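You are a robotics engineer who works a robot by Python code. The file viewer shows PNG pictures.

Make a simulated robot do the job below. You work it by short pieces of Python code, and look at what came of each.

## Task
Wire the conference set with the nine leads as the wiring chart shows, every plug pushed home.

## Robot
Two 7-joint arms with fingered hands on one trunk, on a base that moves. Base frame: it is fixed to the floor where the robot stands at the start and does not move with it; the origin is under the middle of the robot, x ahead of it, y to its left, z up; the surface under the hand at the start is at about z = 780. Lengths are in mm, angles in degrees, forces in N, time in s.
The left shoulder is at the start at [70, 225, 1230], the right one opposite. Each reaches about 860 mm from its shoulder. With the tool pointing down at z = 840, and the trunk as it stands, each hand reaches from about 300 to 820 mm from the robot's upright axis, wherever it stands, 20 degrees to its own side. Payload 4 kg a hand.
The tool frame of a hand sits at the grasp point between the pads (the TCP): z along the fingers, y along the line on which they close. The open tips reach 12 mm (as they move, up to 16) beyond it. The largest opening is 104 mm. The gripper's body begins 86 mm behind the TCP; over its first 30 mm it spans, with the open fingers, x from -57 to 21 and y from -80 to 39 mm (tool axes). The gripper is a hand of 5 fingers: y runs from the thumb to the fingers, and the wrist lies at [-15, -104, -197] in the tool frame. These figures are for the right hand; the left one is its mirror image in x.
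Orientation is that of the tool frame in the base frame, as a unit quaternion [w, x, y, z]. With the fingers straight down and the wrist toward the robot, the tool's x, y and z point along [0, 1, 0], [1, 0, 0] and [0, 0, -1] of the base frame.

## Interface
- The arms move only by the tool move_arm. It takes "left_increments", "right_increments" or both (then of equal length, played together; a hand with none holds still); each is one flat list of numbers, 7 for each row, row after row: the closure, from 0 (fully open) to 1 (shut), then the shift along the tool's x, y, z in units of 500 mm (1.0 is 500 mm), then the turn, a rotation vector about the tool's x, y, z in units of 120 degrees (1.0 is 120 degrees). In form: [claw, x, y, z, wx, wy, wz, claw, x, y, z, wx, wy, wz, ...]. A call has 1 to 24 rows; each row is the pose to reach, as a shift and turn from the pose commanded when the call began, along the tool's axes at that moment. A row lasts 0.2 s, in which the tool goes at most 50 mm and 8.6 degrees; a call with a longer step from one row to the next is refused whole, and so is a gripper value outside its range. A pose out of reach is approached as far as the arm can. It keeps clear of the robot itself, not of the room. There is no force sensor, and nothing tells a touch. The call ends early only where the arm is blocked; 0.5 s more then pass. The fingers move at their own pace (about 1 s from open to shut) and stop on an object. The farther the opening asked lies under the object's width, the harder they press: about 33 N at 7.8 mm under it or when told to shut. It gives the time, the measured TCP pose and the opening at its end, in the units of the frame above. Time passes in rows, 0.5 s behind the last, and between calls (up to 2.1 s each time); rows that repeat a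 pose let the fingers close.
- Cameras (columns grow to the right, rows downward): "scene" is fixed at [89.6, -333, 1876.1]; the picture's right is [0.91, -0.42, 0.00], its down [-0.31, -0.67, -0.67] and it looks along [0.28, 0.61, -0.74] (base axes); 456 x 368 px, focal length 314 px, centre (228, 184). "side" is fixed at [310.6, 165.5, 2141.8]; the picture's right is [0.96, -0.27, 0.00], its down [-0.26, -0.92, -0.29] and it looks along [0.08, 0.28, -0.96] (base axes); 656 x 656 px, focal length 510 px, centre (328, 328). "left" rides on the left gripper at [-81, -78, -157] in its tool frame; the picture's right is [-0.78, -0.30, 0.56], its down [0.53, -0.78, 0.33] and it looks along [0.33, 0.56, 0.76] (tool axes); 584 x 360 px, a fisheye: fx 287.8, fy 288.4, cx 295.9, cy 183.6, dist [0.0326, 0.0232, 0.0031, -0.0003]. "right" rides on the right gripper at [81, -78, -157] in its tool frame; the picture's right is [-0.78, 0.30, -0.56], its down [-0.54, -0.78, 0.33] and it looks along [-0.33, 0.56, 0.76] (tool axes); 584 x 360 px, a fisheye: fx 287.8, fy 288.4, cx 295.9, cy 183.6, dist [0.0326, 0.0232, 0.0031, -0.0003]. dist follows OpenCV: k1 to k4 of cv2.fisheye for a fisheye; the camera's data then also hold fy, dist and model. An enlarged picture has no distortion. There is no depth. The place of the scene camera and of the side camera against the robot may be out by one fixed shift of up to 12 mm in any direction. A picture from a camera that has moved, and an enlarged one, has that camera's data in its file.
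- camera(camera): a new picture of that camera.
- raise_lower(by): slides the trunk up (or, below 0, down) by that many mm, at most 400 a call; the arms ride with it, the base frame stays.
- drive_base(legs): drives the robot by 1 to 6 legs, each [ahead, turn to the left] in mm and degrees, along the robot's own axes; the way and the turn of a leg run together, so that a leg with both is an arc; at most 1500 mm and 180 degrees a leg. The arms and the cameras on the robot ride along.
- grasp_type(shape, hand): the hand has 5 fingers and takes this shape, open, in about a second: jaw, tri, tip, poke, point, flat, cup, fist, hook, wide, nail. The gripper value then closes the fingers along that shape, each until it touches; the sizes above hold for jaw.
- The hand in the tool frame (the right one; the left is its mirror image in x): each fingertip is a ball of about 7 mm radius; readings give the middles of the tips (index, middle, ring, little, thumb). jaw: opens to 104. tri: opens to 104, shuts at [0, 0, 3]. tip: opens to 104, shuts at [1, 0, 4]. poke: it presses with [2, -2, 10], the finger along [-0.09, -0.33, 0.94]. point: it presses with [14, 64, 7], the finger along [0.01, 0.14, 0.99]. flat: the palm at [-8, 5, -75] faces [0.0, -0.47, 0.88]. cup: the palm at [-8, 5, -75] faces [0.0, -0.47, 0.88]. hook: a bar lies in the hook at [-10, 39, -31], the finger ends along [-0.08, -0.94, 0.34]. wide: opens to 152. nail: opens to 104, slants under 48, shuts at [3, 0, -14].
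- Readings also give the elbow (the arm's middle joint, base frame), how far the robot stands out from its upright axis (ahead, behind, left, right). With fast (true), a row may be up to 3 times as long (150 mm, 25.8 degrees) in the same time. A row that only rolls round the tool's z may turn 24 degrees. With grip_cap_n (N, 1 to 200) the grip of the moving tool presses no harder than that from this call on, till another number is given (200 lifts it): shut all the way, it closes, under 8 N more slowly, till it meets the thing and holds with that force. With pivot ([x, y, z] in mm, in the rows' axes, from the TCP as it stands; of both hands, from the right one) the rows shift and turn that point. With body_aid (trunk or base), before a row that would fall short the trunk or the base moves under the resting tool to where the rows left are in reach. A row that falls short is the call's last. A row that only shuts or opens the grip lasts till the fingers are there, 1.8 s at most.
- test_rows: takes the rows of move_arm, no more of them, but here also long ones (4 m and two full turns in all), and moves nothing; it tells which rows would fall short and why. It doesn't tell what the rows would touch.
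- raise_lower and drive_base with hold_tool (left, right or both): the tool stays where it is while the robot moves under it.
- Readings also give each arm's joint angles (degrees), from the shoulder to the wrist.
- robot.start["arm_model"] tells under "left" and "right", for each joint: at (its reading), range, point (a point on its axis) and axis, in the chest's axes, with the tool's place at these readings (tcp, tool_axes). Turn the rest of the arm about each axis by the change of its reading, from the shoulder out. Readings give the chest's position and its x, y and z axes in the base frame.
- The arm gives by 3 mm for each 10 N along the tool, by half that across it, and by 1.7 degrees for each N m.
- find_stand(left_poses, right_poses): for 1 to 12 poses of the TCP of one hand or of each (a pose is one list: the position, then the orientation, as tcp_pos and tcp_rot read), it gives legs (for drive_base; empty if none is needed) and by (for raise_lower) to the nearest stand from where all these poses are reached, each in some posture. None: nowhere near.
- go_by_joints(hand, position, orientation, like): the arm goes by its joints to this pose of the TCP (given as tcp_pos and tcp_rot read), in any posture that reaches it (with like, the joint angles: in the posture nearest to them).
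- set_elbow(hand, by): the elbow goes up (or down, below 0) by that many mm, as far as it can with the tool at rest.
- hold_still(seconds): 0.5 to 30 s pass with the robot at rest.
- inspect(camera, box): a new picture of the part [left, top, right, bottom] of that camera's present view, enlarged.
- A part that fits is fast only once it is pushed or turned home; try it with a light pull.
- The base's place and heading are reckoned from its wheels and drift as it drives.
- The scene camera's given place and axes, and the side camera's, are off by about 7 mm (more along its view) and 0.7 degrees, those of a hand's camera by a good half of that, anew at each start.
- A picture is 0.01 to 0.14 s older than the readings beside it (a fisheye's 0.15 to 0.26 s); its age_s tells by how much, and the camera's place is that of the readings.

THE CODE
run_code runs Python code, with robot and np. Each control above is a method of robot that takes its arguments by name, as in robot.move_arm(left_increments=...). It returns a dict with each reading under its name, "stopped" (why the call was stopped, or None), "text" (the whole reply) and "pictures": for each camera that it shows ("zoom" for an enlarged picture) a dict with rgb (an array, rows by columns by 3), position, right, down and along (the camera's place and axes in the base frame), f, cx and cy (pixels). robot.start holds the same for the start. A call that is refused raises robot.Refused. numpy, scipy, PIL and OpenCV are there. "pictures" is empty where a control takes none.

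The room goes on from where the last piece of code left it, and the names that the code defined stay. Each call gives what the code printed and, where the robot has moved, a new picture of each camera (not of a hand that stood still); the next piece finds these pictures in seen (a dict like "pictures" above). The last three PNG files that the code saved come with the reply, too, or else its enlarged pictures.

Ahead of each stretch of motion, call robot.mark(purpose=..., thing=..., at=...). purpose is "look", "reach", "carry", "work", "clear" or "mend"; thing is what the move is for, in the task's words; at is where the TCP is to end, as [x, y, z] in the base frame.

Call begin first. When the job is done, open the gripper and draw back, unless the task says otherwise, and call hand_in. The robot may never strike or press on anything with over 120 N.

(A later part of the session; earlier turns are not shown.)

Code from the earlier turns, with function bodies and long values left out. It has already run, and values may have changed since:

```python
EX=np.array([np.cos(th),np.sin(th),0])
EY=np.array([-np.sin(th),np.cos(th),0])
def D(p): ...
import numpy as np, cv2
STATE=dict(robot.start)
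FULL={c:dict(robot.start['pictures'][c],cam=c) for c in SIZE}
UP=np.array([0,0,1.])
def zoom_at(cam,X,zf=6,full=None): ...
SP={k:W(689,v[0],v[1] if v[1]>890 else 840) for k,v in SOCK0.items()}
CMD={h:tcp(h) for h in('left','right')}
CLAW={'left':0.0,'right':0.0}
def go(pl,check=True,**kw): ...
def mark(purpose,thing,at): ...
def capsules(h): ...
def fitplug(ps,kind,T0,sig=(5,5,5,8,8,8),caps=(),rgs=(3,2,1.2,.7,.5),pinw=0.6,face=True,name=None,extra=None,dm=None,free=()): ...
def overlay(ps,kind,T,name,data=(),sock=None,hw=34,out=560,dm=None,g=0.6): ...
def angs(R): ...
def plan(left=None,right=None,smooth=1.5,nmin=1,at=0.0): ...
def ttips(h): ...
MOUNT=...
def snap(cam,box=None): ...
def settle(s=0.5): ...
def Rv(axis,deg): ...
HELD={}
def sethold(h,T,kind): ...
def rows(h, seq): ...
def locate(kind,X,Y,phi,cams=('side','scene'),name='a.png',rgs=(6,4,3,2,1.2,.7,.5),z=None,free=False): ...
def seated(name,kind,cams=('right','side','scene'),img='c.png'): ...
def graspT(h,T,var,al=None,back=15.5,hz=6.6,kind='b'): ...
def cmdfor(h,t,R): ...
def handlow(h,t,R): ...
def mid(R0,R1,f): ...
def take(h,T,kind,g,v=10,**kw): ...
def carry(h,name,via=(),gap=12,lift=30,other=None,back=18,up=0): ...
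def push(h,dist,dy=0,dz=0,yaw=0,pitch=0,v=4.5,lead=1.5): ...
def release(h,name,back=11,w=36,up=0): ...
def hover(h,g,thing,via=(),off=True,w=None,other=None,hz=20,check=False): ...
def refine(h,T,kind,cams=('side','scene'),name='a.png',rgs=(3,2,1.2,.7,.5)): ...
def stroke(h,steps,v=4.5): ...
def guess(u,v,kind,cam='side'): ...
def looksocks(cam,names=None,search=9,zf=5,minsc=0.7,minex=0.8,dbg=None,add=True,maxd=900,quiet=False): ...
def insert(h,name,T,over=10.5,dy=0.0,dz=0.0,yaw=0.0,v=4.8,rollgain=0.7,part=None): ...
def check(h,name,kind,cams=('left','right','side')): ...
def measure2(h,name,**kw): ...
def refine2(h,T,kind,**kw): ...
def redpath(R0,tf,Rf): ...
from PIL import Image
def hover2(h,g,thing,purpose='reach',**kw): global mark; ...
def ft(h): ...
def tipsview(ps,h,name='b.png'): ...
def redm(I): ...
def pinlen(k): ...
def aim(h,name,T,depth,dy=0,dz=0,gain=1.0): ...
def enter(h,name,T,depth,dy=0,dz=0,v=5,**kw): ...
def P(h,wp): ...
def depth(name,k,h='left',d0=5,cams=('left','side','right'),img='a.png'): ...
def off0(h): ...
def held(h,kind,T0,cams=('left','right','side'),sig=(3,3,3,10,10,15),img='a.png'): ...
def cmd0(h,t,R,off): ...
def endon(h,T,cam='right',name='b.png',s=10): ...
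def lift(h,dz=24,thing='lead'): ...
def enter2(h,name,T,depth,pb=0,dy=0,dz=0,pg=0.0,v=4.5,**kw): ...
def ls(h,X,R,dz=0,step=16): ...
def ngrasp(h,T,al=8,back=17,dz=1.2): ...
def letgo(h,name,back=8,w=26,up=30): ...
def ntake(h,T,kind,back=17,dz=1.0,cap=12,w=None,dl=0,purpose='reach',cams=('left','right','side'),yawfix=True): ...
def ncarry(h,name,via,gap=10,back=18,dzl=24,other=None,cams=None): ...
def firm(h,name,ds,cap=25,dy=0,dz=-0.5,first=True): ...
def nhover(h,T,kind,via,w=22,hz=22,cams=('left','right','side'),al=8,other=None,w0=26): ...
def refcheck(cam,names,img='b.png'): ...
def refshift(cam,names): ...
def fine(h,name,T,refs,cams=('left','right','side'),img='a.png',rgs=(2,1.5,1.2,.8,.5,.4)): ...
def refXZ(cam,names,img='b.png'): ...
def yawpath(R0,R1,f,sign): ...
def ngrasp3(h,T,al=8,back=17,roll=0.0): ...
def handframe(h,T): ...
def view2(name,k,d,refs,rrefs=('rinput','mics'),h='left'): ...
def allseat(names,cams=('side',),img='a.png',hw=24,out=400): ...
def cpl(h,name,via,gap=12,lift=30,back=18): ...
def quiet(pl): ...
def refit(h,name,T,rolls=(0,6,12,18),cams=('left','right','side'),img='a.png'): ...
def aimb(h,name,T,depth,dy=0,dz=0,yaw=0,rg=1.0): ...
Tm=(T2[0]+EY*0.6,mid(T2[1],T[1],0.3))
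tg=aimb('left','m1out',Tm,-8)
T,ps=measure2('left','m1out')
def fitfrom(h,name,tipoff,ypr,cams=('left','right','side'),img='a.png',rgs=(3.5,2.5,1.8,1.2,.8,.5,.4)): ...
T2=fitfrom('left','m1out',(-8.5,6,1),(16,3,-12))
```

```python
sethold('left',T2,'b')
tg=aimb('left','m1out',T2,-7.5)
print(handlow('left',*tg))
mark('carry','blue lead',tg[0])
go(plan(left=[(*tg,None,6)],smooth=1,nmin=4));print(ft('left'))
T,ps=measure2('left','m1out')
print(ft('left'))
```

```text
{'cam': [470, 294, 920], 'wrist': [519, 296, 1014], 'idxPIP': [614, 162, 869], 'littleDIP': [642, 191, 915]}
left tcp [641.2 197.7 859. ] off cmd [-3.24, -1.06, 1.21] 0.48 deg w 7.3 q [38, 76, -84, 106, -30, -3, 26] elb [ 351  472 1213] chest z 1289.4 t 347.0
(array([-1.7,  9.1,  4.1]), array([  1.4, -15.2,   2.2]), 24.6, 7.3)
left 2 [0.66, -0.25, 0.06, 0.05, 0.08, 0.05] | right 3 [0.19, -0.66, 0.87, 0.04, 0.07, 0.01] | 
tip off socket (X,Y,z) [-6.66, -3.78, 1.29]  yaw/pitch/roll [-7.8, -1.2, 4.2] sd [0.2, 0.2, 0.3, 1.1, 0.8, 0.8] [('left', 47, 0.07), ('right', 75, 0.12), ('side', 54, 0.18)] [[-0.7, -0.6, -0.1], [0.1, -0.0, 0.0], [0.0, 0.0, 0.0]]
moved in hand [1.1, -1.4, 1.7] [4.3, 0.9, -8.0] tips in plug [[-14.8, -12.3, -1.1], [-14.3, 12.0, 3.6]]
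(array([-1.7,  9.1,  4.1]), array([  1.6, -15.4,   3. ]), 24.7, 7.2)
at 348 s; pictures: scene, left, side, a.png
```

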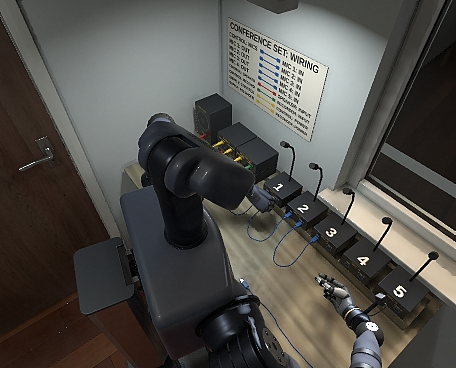

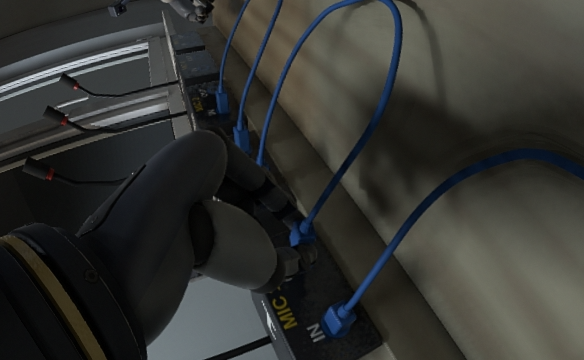

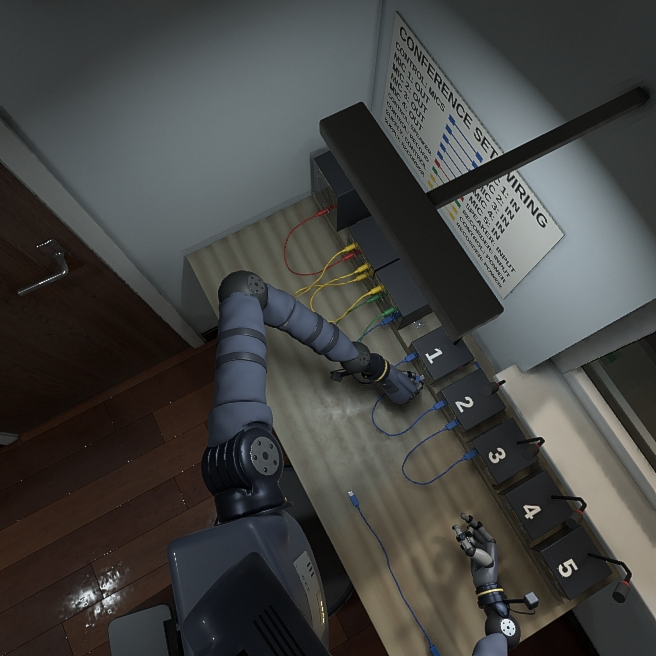

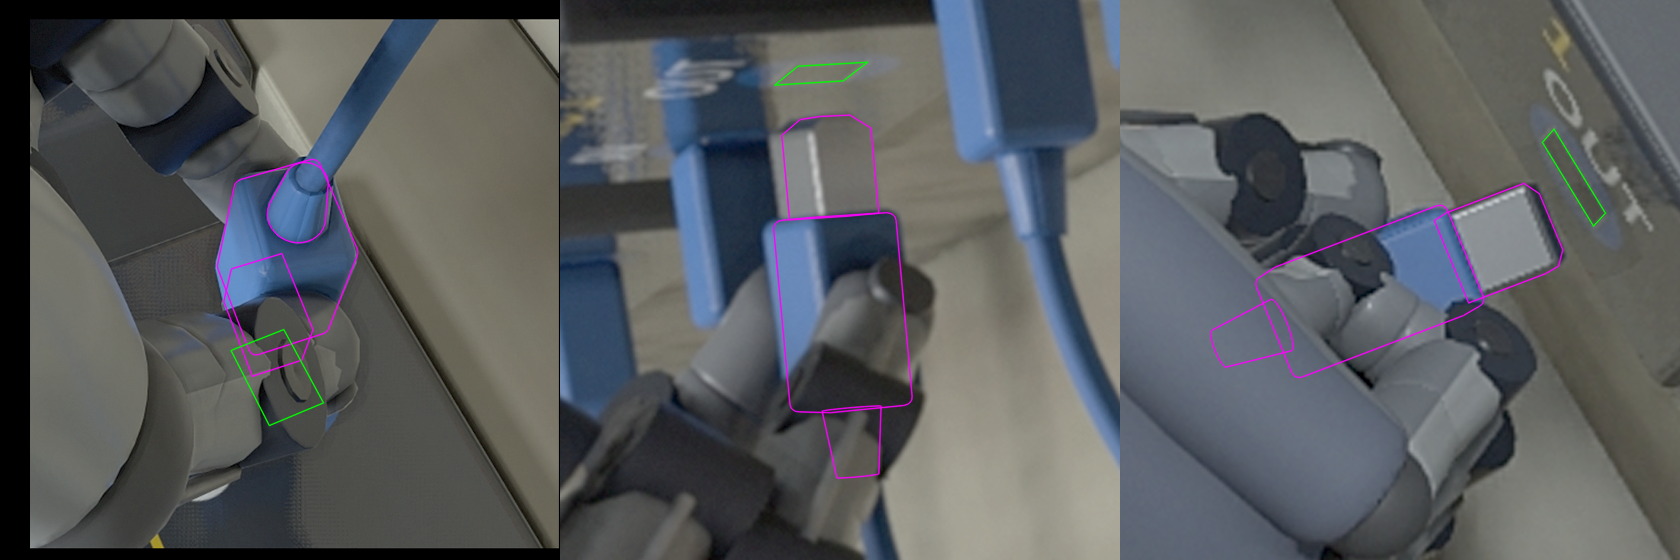

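```python
import inspect as _i
for c in ('left','right','side','scene'): FULL[c]=snap(c)
print(D(T[0]+T[1][:,0]*13.2-SP['m1out']),angs(T[1]))
T=refit('left','m1out',T,rolls=(0,5,10))
Image.fromarray(FULL['side']['rgb']).save('b.png')
Image.fromarray(np.vstack([FULL['left']['rgb'],FULL['right']['rgb']])).save('c.png')
print(CMD['left'],CLAW,ft('left'))
print([ (k,v) for k,v in STATE.items() if k!='text'])
```

```text
10 [-6.8 -4.2  2.5] [-9.4  0.2  9.6] [('left', 47, 0.12), ('right', 72, 0.09), ('side', 52, 0.06)]
(array([584.7, 336. , 857.8]), array([[ 0.7,  0.1,  0.7],
       [-0. , -1. ,  0.2],
       [ 0.7, -0.1, -0.7]])) {'left': 1.0, 'right': 0.7115384615384613} (array([-1.7,  9.1,  4.1]), array([  1.6, -15.4,   3. ]), 24.7, 7.2)
[('stopped', None), ('clock', 347.5), ('left_tcp_pos', [581.8, 334.2, 859.1]), ('left_tcp_rot', [-0.085, 0.912, 0.027, 0.399]), ('left_gripper_width', 7.2), ('left_shape', 'tip'), ('left_fingertips', [[-1.7, 9.1, 4.1], [7.2, -2.5, -58.8], [24.6, -3.9, -65.7], [37.8, -5.3, -69.7], [1.6, -15.4, 3.0]]), ('left_joint angles', [37.7, 76.4, -83.5, 106.4, -30.0, -3.3, 26.2]), ('left_elbow', [238.9, 538.1, 1213.8]), ('right_tcp_pos', [576.8, -15.2, 867.3]), ('right_tcp_rot', [0.696, -0.56, -0.42, -0.157]), ('right_gripper_width', 28.3), ('right_shape', 'tip'), ('right_fingertips', [[0.2, 22.0, 4.0], [-8.7, -3.7, -47.1], [-25.0, -7.5, -55.8], [-36.2, -7.9, -62.0], [-0.2, -23.7, 2.9]]), ('right_joint angles', [31.7, 32.4, -62.2, 72.1, -52.9, 44.8, -154.5]), ('right_elbow', [339.9, -387.2, 1049.4]), ('trunk travel left (down, up)', [-785.0, 155.0]), ('robot x, y, heading', [113.8, -1.7, 0.1]), ('stands out', [541.0, 270.0, 608.0, 466.0]), ('chest position', [111.3, 0.6, 1289.4]), ('chest axes', [[1.0, -0.0001, -0.0001], [0.0001, 1.0, -0.0001], [0.0001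, 0.0001, 1.0]]), ('pictures', {'scene': {'position': array([  89.6, -333. , 1876.1]), 'right': array([ 0.9, -0.4,  0. ]), 'down': array([-0.3, -0.7, -0.7]), 'along': array([ 0.3,  0.6, -0.7]), 'f': 313.9, 'cx': 228.0, 'cy': 184.0, 'age_s': 0.096, 'rgb': array([[[93, 94, 88],
        [92, 93, 89],
        [92, 93, 89],
        ...,
        [24, 26, 23],
        [28, 30, 27],
        [29, 31, 28]],

       [[92, 92, 87],
        [91, 92, 88],
        [91, 93, 88],
        ...,
        [27, 27, 26],
        [28, 29, 27],
        [27, 28, 26]],

       [[93, 95, 89],
        [93, 94, 89],
        [91, 93, 88],
        ...,
        [29, 29, 27],
        [29, 30, 28],
        [26, 27, 25]],

       ...,

       [[44, 25, 17],
        [44, 26, 18],
        [43, 25, 17],
        ...,
        [62, 61, 59],
        [64, 64, 62],
        [63, 63, 61]],

       [[43, 25, 17],
        [45, 27, 19],
        [43, 26, 18],
        ...,
        [63, 63, 60],
        [63, 63, 61],
        [63, 64, 61]],

       [[43, 25, 16],
        [41, 24, 15],
        [50, 34, 26],
        ...,
        [62, 61, 59],
        [62, 63, 60],
        [61, 63, 59]]], shape=(368, 456, 3), dtype=uint8)}, 'right': {'position': array([ 488. ,  103. , 1228.5]), 'right': array([ 0.3, -0.8,  0.6]), 'down': array([-0.8, -0.5, -0.3]), 'along': array([ 0.6, -0.3, -0.8]), 'f': 287.8, 'cx': 295.9, 'cy': 183.6, 'fy': 288.4, 'dist': array([ 0.,  0.,  0., -0.]), 'model': 'fisheye', 'age_s': 0.241, 'rgb': array([[[ 16,  18,  18],
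        [ 17,  18,  18],
        [ 31,  33,  32],
        ...,
        [ 23,  25,  26],
        [ 23,  24,  25],
        [ 21,  23,  24]],

       [[ 15,  17,  18],
        [ 16,  18,  18],
        [ 27,  28,  29],
        ...,
        [ 23,  25,  26],
        [ 22,  24,  24],
        [ 23,  25,  25]],

       [[ 16,  17,  18],
        [ 16,  18,  19],
        [ 23,  25,  25],
        ...,
        [ 23,  25,  25],
        [ 22,  24,  24],
        [ 23,  25,  24]],

       ...,

       [[104, 100,  89],
        [105, 103,  90],
        [106, 104,  91],
        ...,
        [ 26,  29,  33],
        [ 26,  29,  34],
        [ 25,  29,  34]],

       [[104, 100,  88],
        [106, 103,  91],
        [107, 104,  92],
        ...,
        [ 25,  28,  33],
        [ 26,  29,  34],
        [ 26,  29,  35]],

       [[106, 102,  88],
        [106, 102,  89],
        [107, 103,  91],
        ...,
        [ 24,  28,  32],
        [ 25,  28,  33],
        [ 25,  28,  34]]], shape=(360, 584, 3), dtype=uint8)}, 'left': {'position': array([ 265. ,  444.7, 1249.6]), 'right': array([-0.3, -0.8, -0.6]), 'down': array([-0.8,  0.5, -0.3]), 'along': array([ 0.6,  0.3, -0.8]), 'f': 287.8, 'cx': 295.9, 'cy': 183.6, 'fy': 288.4, 'dist': array([ 0.,  0.,  0., -0.]), 'model': 'fisheye', 'age_s': 0.215, 'rgb': array([[[108, 116, 120],
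        [109, 117, 121],
        [110, 119, 122],
        ...,
        [115, 102,  81],
        [113, 101,  80],
        [115, 103,  81]],

       [[109, 116, 120],
        [109, 118, 121],
        [109, 118, 121],
        ...,
        [114, 102,  81],
        [114, 103,  81],
        [113, 102,  79]],

       [[109, 117, 120],
        [109, 118, 121],
        [107, 117, 120],
        ...,
        [113, 101,  80],
        [114, 102,  80],
        [111,  99,  77]],

       ...,

       [[ 13,  14,  19],
        [ 13,  15,  19],
        [ 12,  14,  18],
        ...,
        [  6,   8,  10],
        [  8,  10,  14],
        [ 10,  12,  16]],

       [[ 12,  13,  18],
        [ 12,  14,  18],
        [ 10,  13,  17],
        ...,
        [  8,   8,  10],
        [  8,   9,  11],
        [  9,  11,  13]],

       [[ 13,  15,  18],
        [ 11,  13,  16],
        [ 12,  14,  18],
        ...,
        [  9,   8,   8],
        [  7,   7,   8],
        [  9,   9,  11]]], shape=(360, 584, 3), dtype=uint8)}, 'side': {'position': array([ 310.6,  165.5, 2141.8]), 'right': array([ 1. , -0.3,  0. ]), 'down': array([-0.3, -0.9, -0.3]), 'along': array([ 0.1,  0.3, -1. ]), 'f': 510.0, 'cx': 328.0, 'cy': 328.0, 'age_s': 0.087, 'rgb': array([[[50, 54, 53],
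        [50, 54, 53],
        [50, 55, 53],
        ...,
        [46, 48, 46],
        [46, 48, 46],
        [46, 48, 46]],

       [[49, 54, 54],
        [51, 55, 54],
        [50, 54, 53],
        ...,
        [46, 48, 46],
        [47, 49, 47],
        [46, 49, 46]],

       [[49, 53, 54],
        [50, 54, 54],
        [50, 54, 54],
        ...,
        [46, 49, 46],
        [45, 48, 45],
        [45, 48, 46]],

       ...,

       [[43, 32, 26],
        [42, 30, 26],
        [42, 30, 26],
        ...,
        [51, 54, 53],
        [50, 54, 53],
        [51, 54, 54]],

       [[42, 31, 26],
        [41, 31, 27],
        [44, 35, 32],
        ...,
        [51, 54, 53],
        [50, 54, 53],
        [51, 54, 54]],

       [[40, 30, 25],
        [41, 33, 30],
        [81, 75, 72],
        ...,
        [50, 53, 53],
        [50, 53, 53],
        [51, 53, 53]]], shape=(656, 656, 3), dtype=uint8)}}), ('arm_model', {'left': {'at': [-22.9, 57.52, 64.22, 118.25, 76.3, -97.56, -1.55], 'range': [[-66.0, 170.0], [-23.0, 147.0], [-147.0, 147.0], [2.0, 144.0], [-164.0, 164.0], [-115.0, 115.0], [-172.0, 172.0]], 'point': [[69.8, 154.7, 0.1], [69.8, 224.7, 0.1], [49.1, 308.3, -48.8], [14.8, 512.8, -152.5], [88.4, 534.9, -86.6], [238.5, 540.5, 61.3], [271.6, 540.5, 17.4]], 'axis': [[0.0, -1.0, -0.0002], [0.9213, 0.0001, -0.3889], [0.2089, -0.8436, 0.4946], [0.6868, -0.2335, -0.6883], [-0.7121, -0.0266, -0.7016], [0.0213, -0.9996, 0.0163], [-0.6019, 0.0002, 0.7985]], 'slides': [False, False, False, False, False, False, False], 'tcp': [342.9, 525.5, -135.9], 'tool_axes': [[0.0003, 1.0, -0.0001], [1.0, -0.0003, 0.0002], [0.0002, -0.0001, -1.0]]}, 'right': {'at': [81.5, 13.63, -72.98, 96.62, -133.52, 97.13, -106.74], 'range': [[-66.0, 170.0], [-23.0, 147.0], [-147.0, 147.0], [2.0, 144.0],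 [-164.0, 164.0], [-115.0, 115.0], [-172.0, 172.0]], 'point': [[69.8, -155.3, 0.0], [69.8, -225.3, 0.0], [165.0, -248.6, -14.2], [392.3, -284.4, -42.2], [427.3, -192.7, -17.5], [459.6, 7.6, 39.7], [492.7, 7.6, -4.3]], 'axis': [[0.0, -1.0, -0.0002], [-0.1476, 0.0002, -0.9891], [0.9612, -0.2356, -0.1435], [0.0729, -0.2847, 0.9559], [0.1534, 0.9502, 0.2713], [-0.7647, 0.288, -0.5764], [0.6019, 0.0002, -0.7986]], 'slides': [False, False, False, False, False, False, False], 'tcp': [564.1, 22.6, -157.6], 'tool_axes': [[-0.0001, 1.0, 0.0001], [1.0, 0.0001, 0.0001], [0.0001, 0.0001, -1.0]]}}), ("left joints allow a turn about the tool's z of", [0.0, 0.0]), ("right joints allow a turn about the tool's z of", [90.0, -10.0])]
at 348 s; pictures: a.png, b.png, c.png
```

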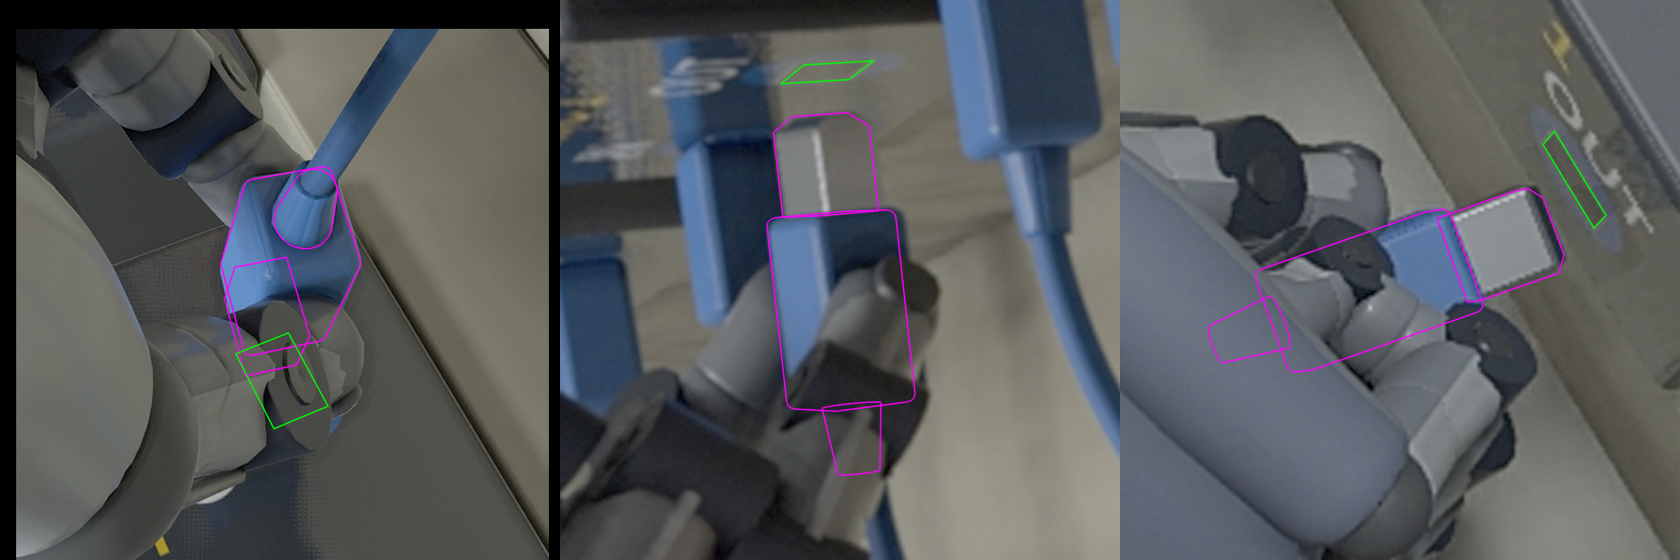

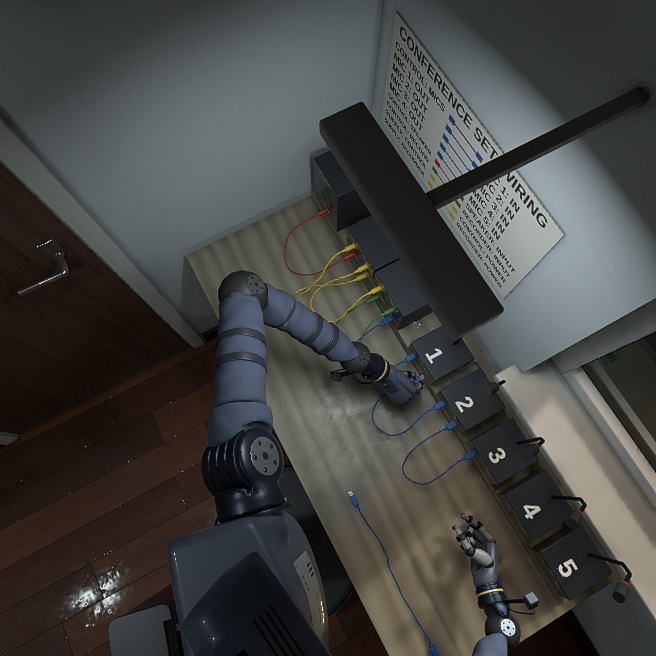

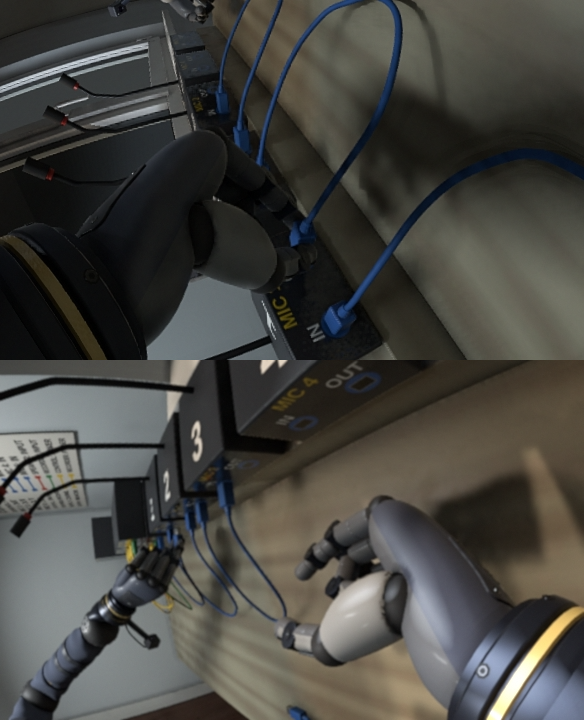

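```python
DM=np.array([EX,EY,UP])
print(np.round(DM@CMD['left'][1],3))
a=T[1][:,0]
print([np.round(T[1].T@(x-T[0]),1).tolist() for x in ttips('left')])
print(np.round([D(x-SP['m1out']) for x in ttips('left')],1))
```

```text
[[ 0.7 -0.1  0.7]
 [-0.2 -1.   0. ]
 [ 0.7 -0.1 -0.7]]
[[-14.4, -12.8, -0.4], [-14.4, 11.8, 2.0]]
[[-36.1 -12.1  -0.1]
 [-32.2  11.5   6.4]]
at 348 s; pictures: none, as the robot has not moved
```

```python
np.set_printoptions(precision=3,suppress=True)
print(DM@CMD['left'][1]);np.set_printoptions(precision=1,suppress=True)
h='left';t0,R0=CMD[h]
m=np.mean(ttips(h),0)
Q=Rv(EX,-4.5)@Rv(UP,4.2)
b=27.6
tgt=SP['m1out']-EX*(b+5)+UP*1.5
t1=tgt+Q@(t0-m)
print(D(t1-t0))
mark('carry','blue lead',t1)
go(plan(left=[(t1,Q@R0,None,3)],nmin=2),grip_cap_n=15);settle()
print(ft(h))
for c in ('left','right','side'): FULL[c]=snap(c)
T=fitfrom('left','m1out',(-5,0,1.5),(0,0,0))
```

```text
[[ 0.662 -0.108  0.742]
 [-0.172 -0.985  0.009]
 [ 0.73  -0.134 -0.67 ]]
[ 1.8  0.4 -1.4]
left tcp [643.2 198.5 856. ] off cmd [-2.97, -0.59, -0.38] 0.32 deg w 7.3 q [18, 75, -62, 106, -35, -2, 32] elb [ 334  479 1192] chest z 1289.4 t 348.7
(array([-0.8,  9.7,  4.3]), array([  0.9, -13.9,   2.5]), 23.7, 5.4)
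[-4.9 -2.2  1. ] [-4.7  3.3  9. ] [0.3 0.3 0.4 1.3 0.7 0.8] [('left', 42, 0.14), ('right', 102, 0.14), ('side', 32, 0.19)]
tips [[-13.7, -12.5, 0.6], [-14.7, 11.2, 0.8]]
at 350 s; pictures: scene, left, side, a.png
```

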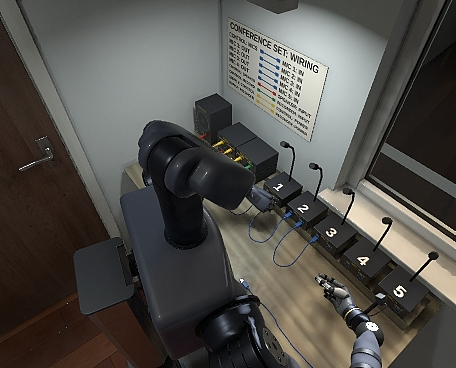

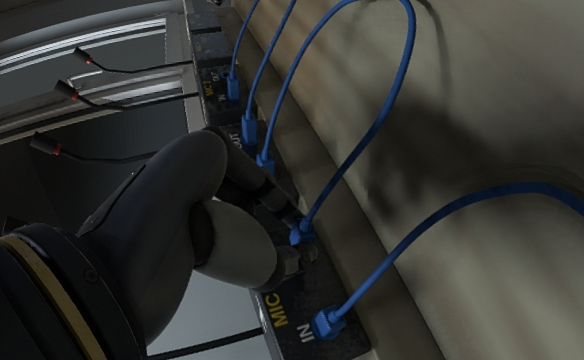

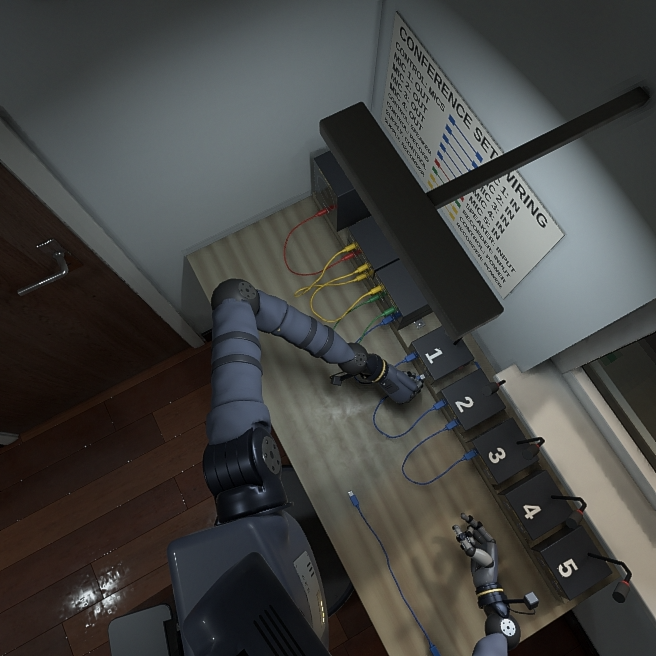

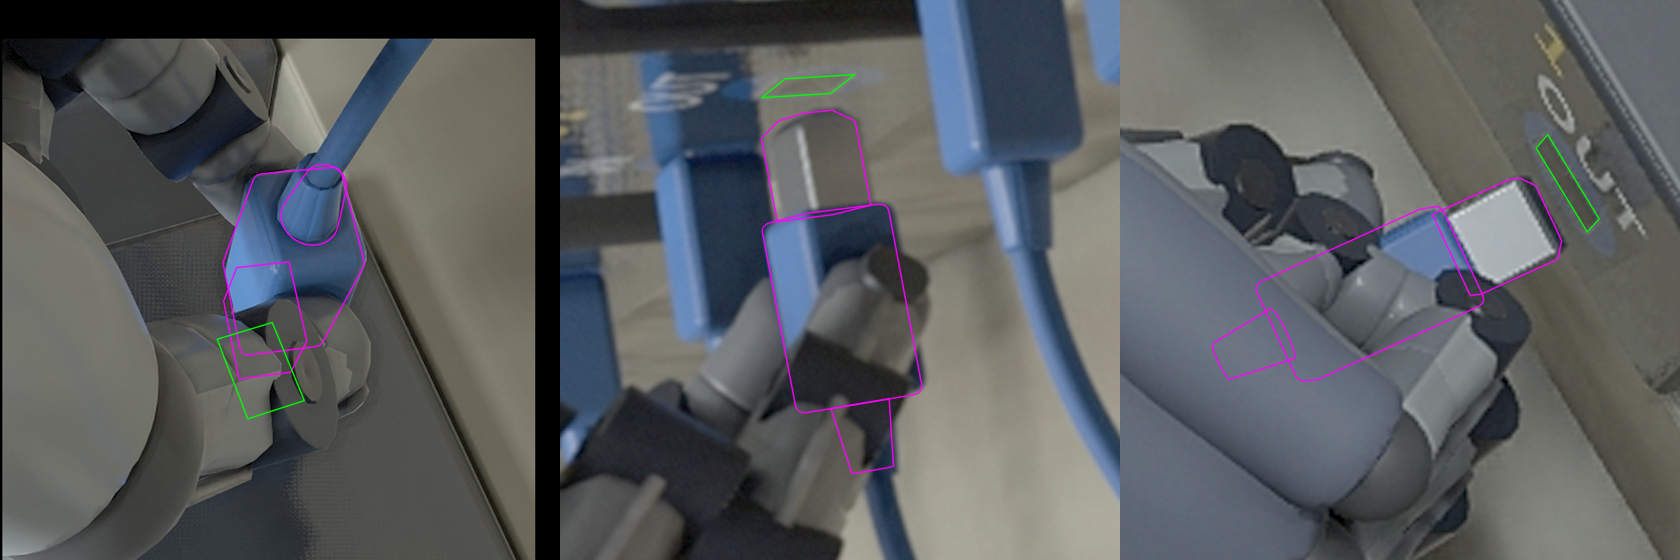

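```python
t1,R1=aimb('left','m1out',T,-3,dy=0,dz=0,yaw=-0.8,rg=0.8)
print(D(t1-CMD['left'][0]))
mark('carry','blue lead',t1)
go(plan(left=[(t1,R1,None,2.5)],nmin=2));settle()
print(ft('left'))
for c in ('left','right','side'): FULL[c]=snap(c)
T=fitfrom('left','m1out',(-3,0,0),(0,0,0))
```

```text
[2.2 0.8 0.9]
left tcp [644.4 200.3 858. ] off cmd [-3.92, 0.37, 0.77] 0.19 deg w 5.5 q [5, 72, -46, 104, -32, 3, 34] elb [ 315  476 1179] chest z 1289.4 t 350.5
(array([-0.8,  9.7,  4.3]), array([  0.9, -13.9,   2.5]), 23.7, 5.5)
[-3.3  0.2  0.5] [-1.8  0.7  5. ] [0.3 0.5 0.4 1.  0.4 0.9] [('left', 38, 0.14), ('right', 118, 0.1), ('side', 19, 0.14)]
tips [[-14.2, -12.0, 2.0], [-15.7, 11.6, 0.8]]
at 351 s; pictures: scene, left, side, a.png
```

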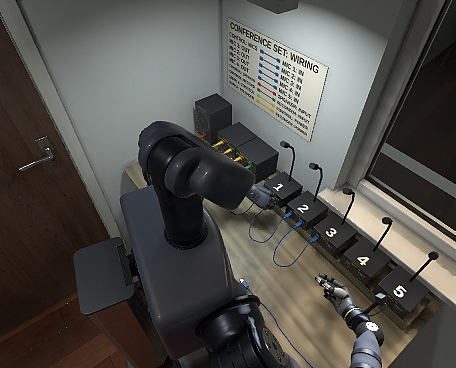

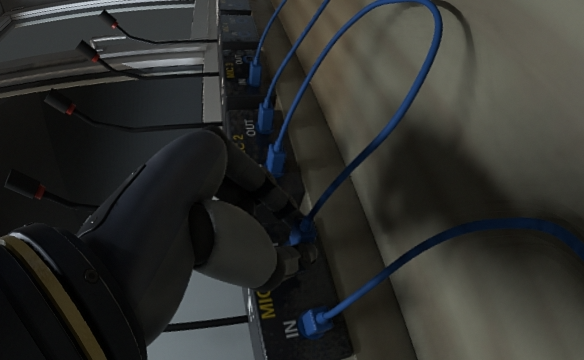

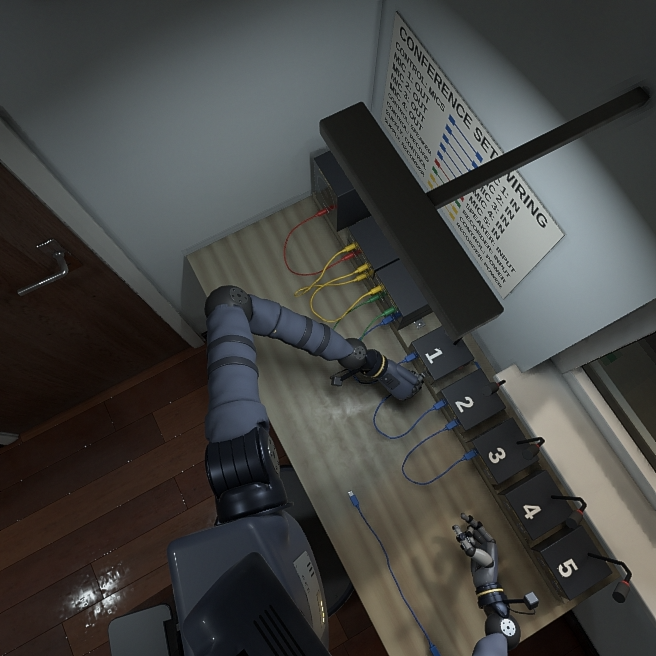

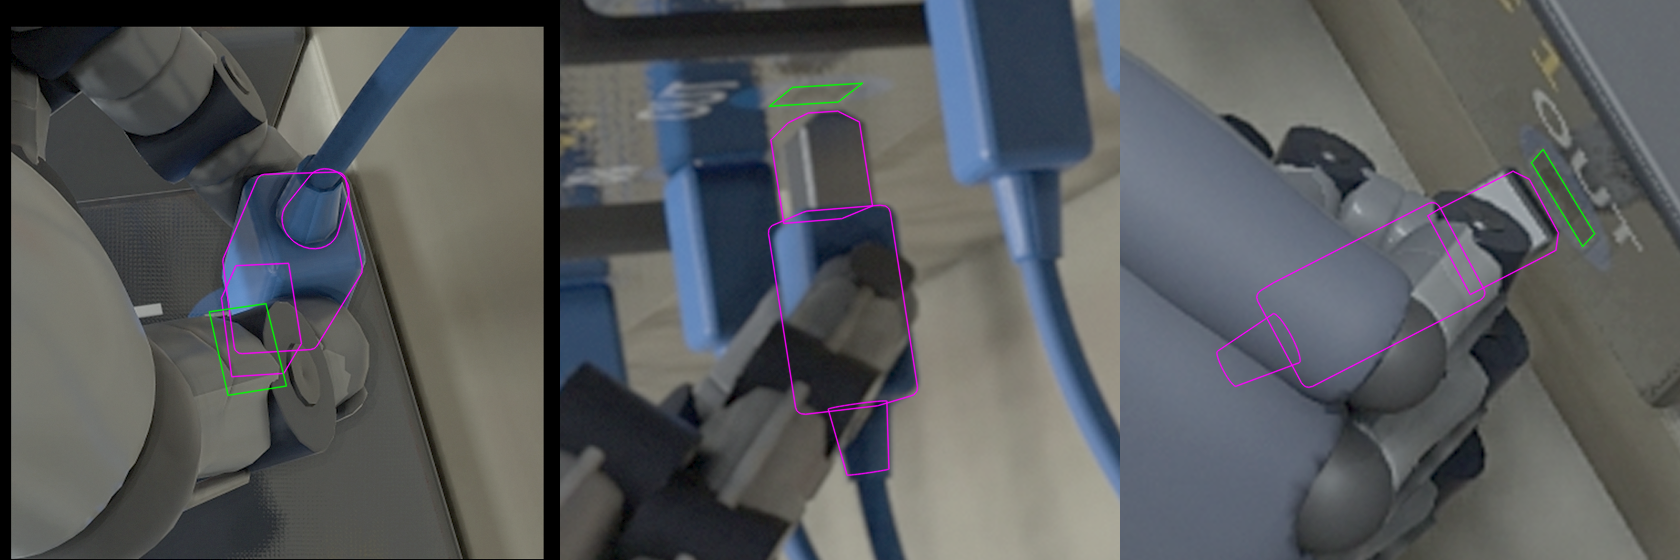

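```python
t1,R1=aimb('left','m1out',T,-1.0,dy=0.2,dz=0,yaw=-0.5,rg=0.6)
mark('work','blue lead',t1+EX*25)
go(P('left',[(t1,R1,1.0),(t1+EX*4,R1,1.0),(t1+EX*8,R1,1.0)]))
print(ft('left'))
Tp=depth('m1out','b',d0=7)
```

```text
left tcp [653.3 199.  857.4] off cmd [-5.53, -0.45, 0.16] 0.26 deg w 8.0 q [5, 70, -44, 101, -31, 6, 35] elb [ 318  472 1167] chest z 1287.6 t 352.1
(array([-1.1,  9.5,  3.7]), array([  2.4, -14.8,   2.5]), 24.6, 8.0)
shoulder off [-8.3  0.4  0.4] [-1.   2.5  1.7] sd 0.3803276238434051 [('left', 40, 0.11), ('right', 88, 0.11)]
tips [array([-14.4, -12.6,   1.5]), array([-14.4,  12. ,   1.1])]
at 352 s; pictures: scene, left, side, a.png
```

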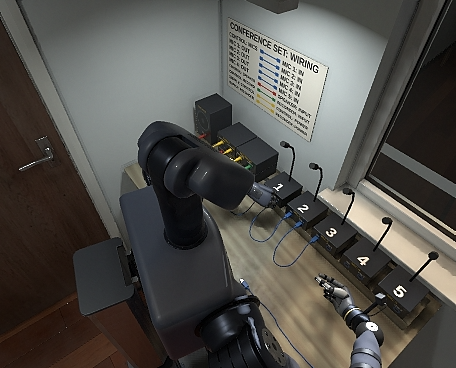

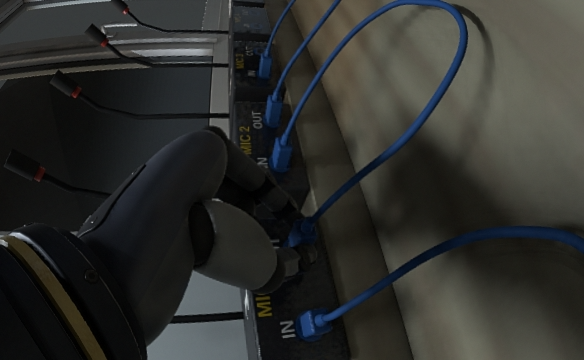

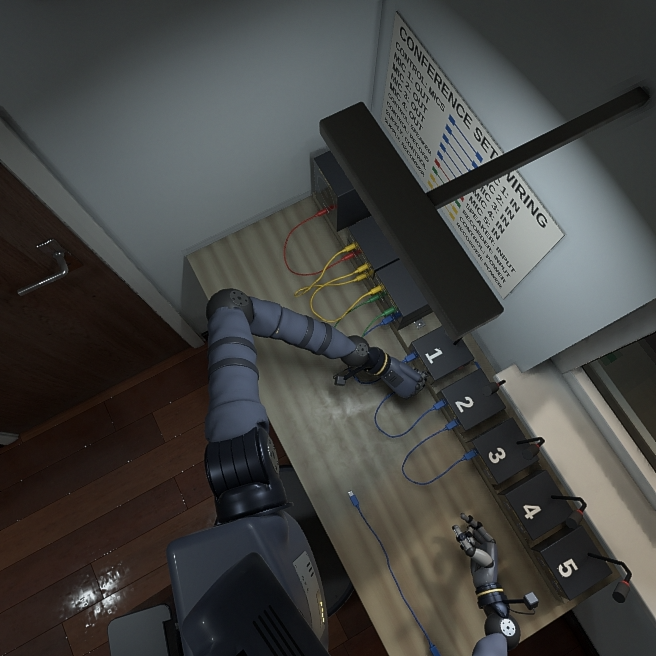

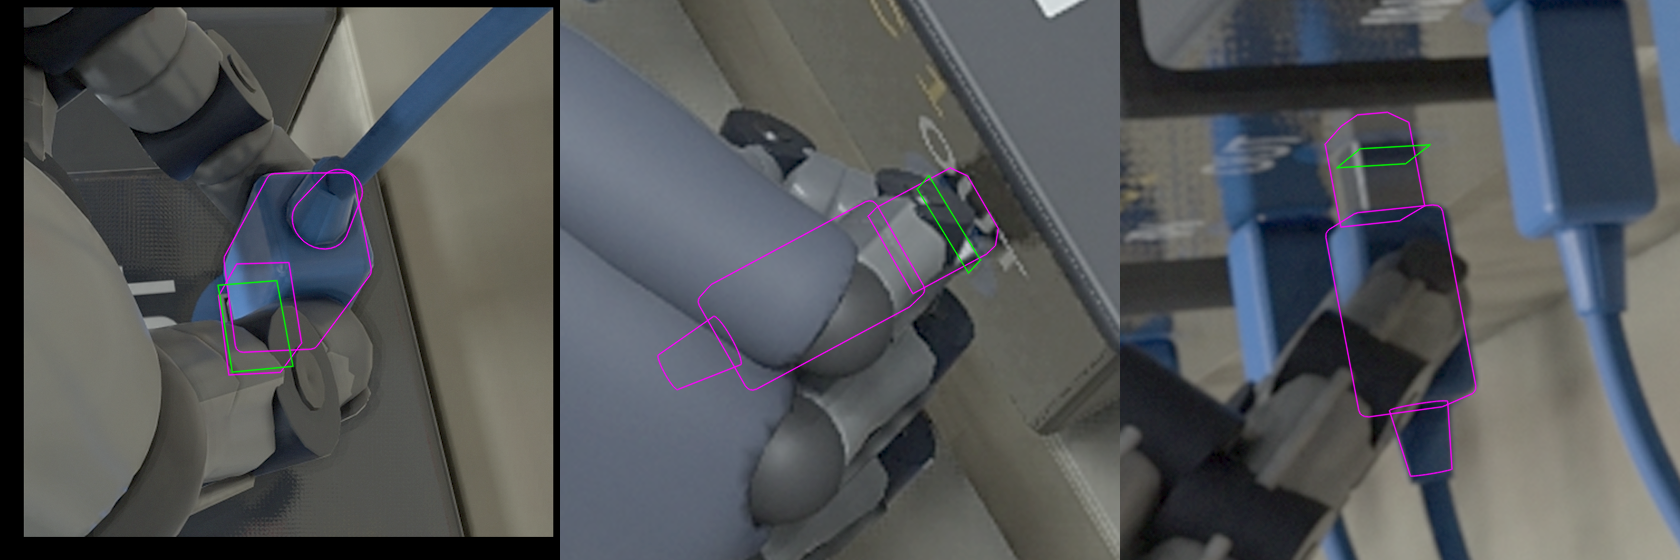

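```python
firm('left','m1out',[4,8.5,13,17],cap=200,dy=0.3,dz=-0.3)
Tp=depth('m1out','b',d0=1)
```

```text
left tcp [662.9 198.4 858. ] off cmd [-12.93, -1.38, 1.06] 0.46 deg w 5.1 q [10, 70, -48, 99, -32, 7, 37] elb [ 328  465 1166] chest z 1288.7 t 353.6
(array([-1.8,  8.6,  4.3]), array([  1.5, -13.5,   1.2]), 22.6, 5.1)
shoulder off [-4.2  0.3  0.8] [-3.1 -1.5 -1.8] sd 1.1340671871895884 [('left', 47, 0.07), ('right', 19, 0.14)]
tips [array([ -8.7, -12.6,  -0.8]), array([-10.7,   9.7,   1.6])]
at 354 s; pictures: scene, left, side, a.png
```

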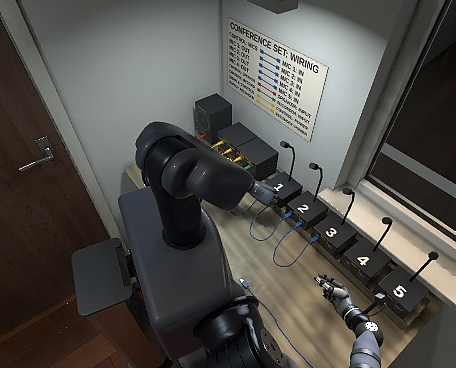

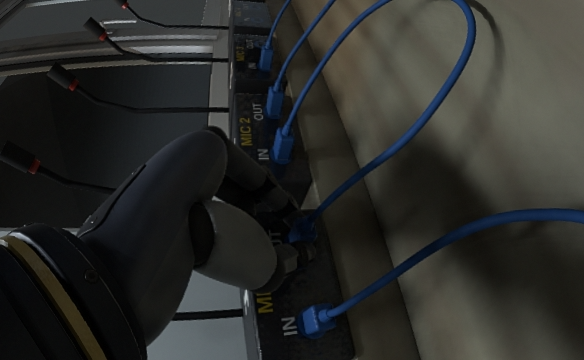

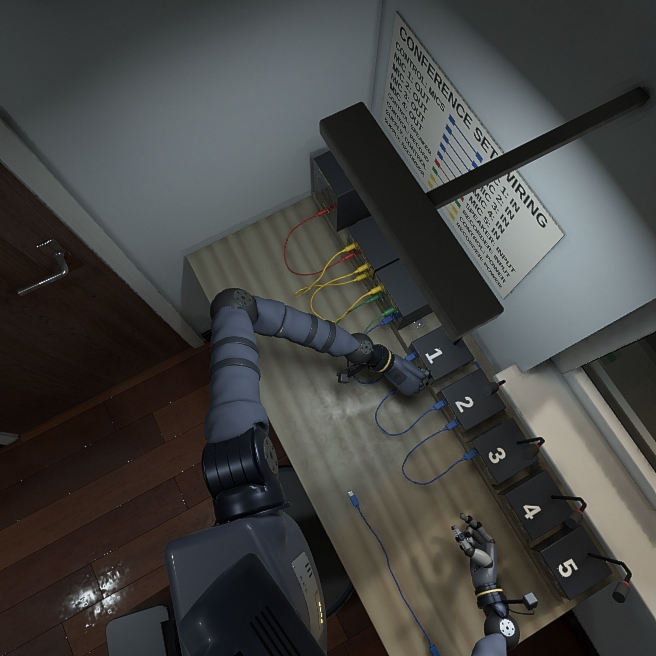

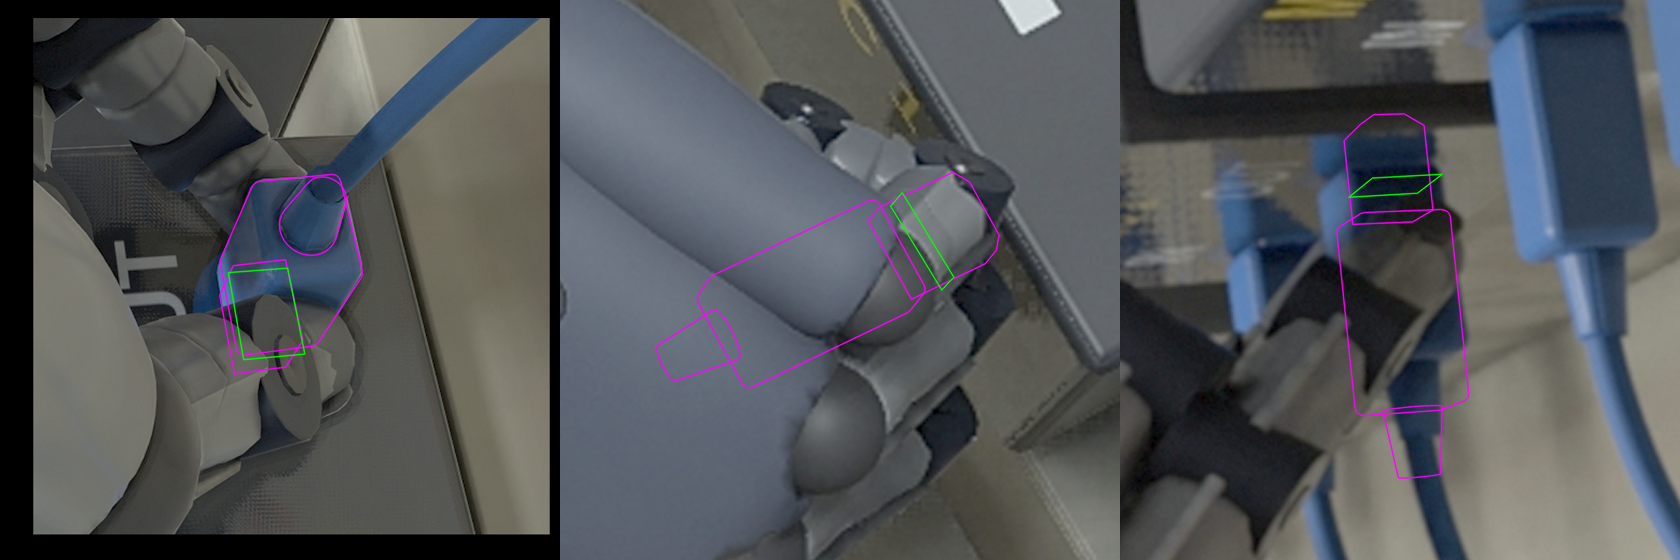

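```python
T0=(SP['m1out'],np.array([EX,EY,UP]).T)
ps=[zoom_at('right',T0[0]-EX*14)]
overlay(ps,'b',T0,'a.png',hw=34,out=900)
Tq=seated('m1out','b',cams=('right',),img=None);Tq=seated('m2in','b',cams=('right',),img=None)
```

```text
m1out shoulder off socket [0.0, 0.0, 0.0] [0.0, 0.0, 0.0] sd 3.00 []
m2in shoulder off socket [1.62, 0.3, 1.09] [1.3, -1.3, 3.1] sd 0.46 [('right', 77, 0.08)]
at 354 s; pictures: a.png
```

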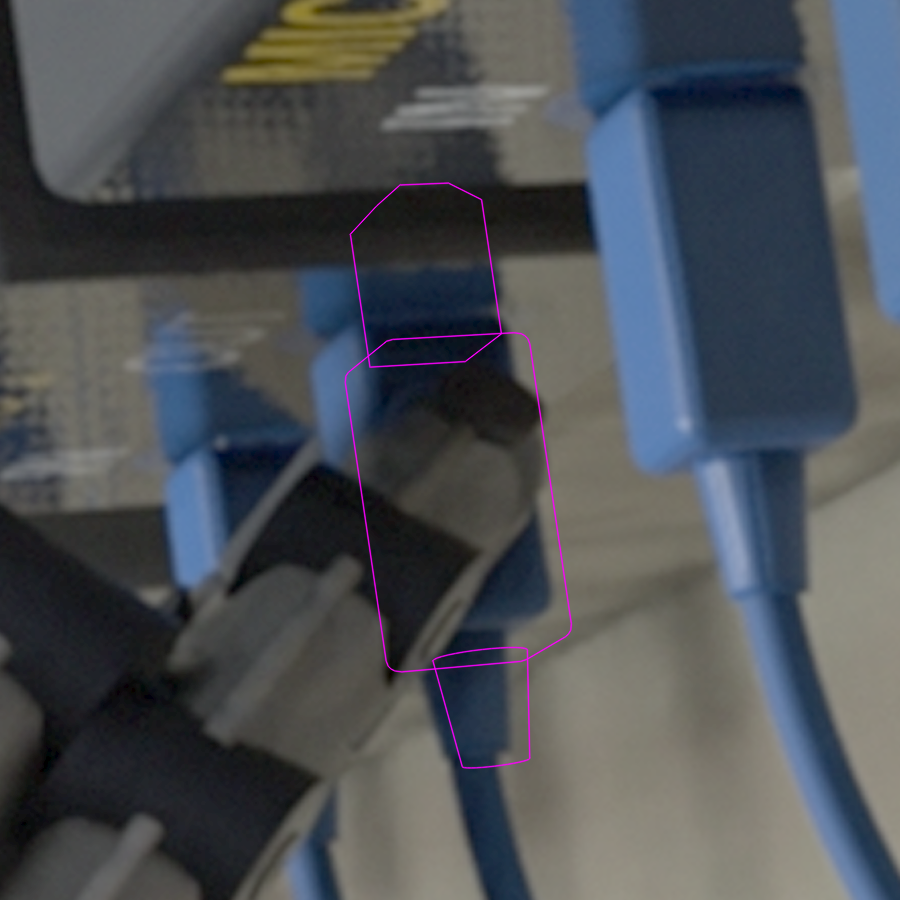

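```python
TbL=locate('b',366.5,17,90,cams=('side','scene','right'),name='a.png')
TbR=locate('b',365,-368,-90,cams=('side','scene'),name='b.png')
def cand(h,T,var,al,step=32,dz=0):
    g=graspT(h,T,var,al=al,back=16,hz=6.6)
    if abs(T[0][2]-853)<3: g=(g[0]+UP*(T[0][2]-786.5)*0,g[1])
    print(h,var,al,'tcp',D(g[0]).round(),end=' ');ls(h,g[0],g[1],step=step,dz=dz);return g
for h in ('left','right'):
    for var,al in (('L',45),('I',30)):
        for nm,Tt in (('b4L',TbL),('b4R',TbR)):
            print(nm,end=' ');cand(h,Tt,var,al)
```

```text
shoulder [368.03, 31.06, 786.94] yaw/pitch/roll [89.6, 0.3, -1.5] centre [367.9  18.1 786.9] [('side', 159, 0.15), ('scene', 176, 0.04), ('right', 136, 0.09)]
Traceback (most recent call last):
  File "code196", line 2, in <module>
    TbR=locate('b',365,-368,-90,cams=('side','scene'),name='b.png')
  File "code60", line 7, in locate
    if name: overlay(ps,kind,T,name)
             ~~~~~~~^^^^^^^^^^^^^^^^
ZeroDivisionError: integer modulo by zero
at 354 s; pictures: a.png
```

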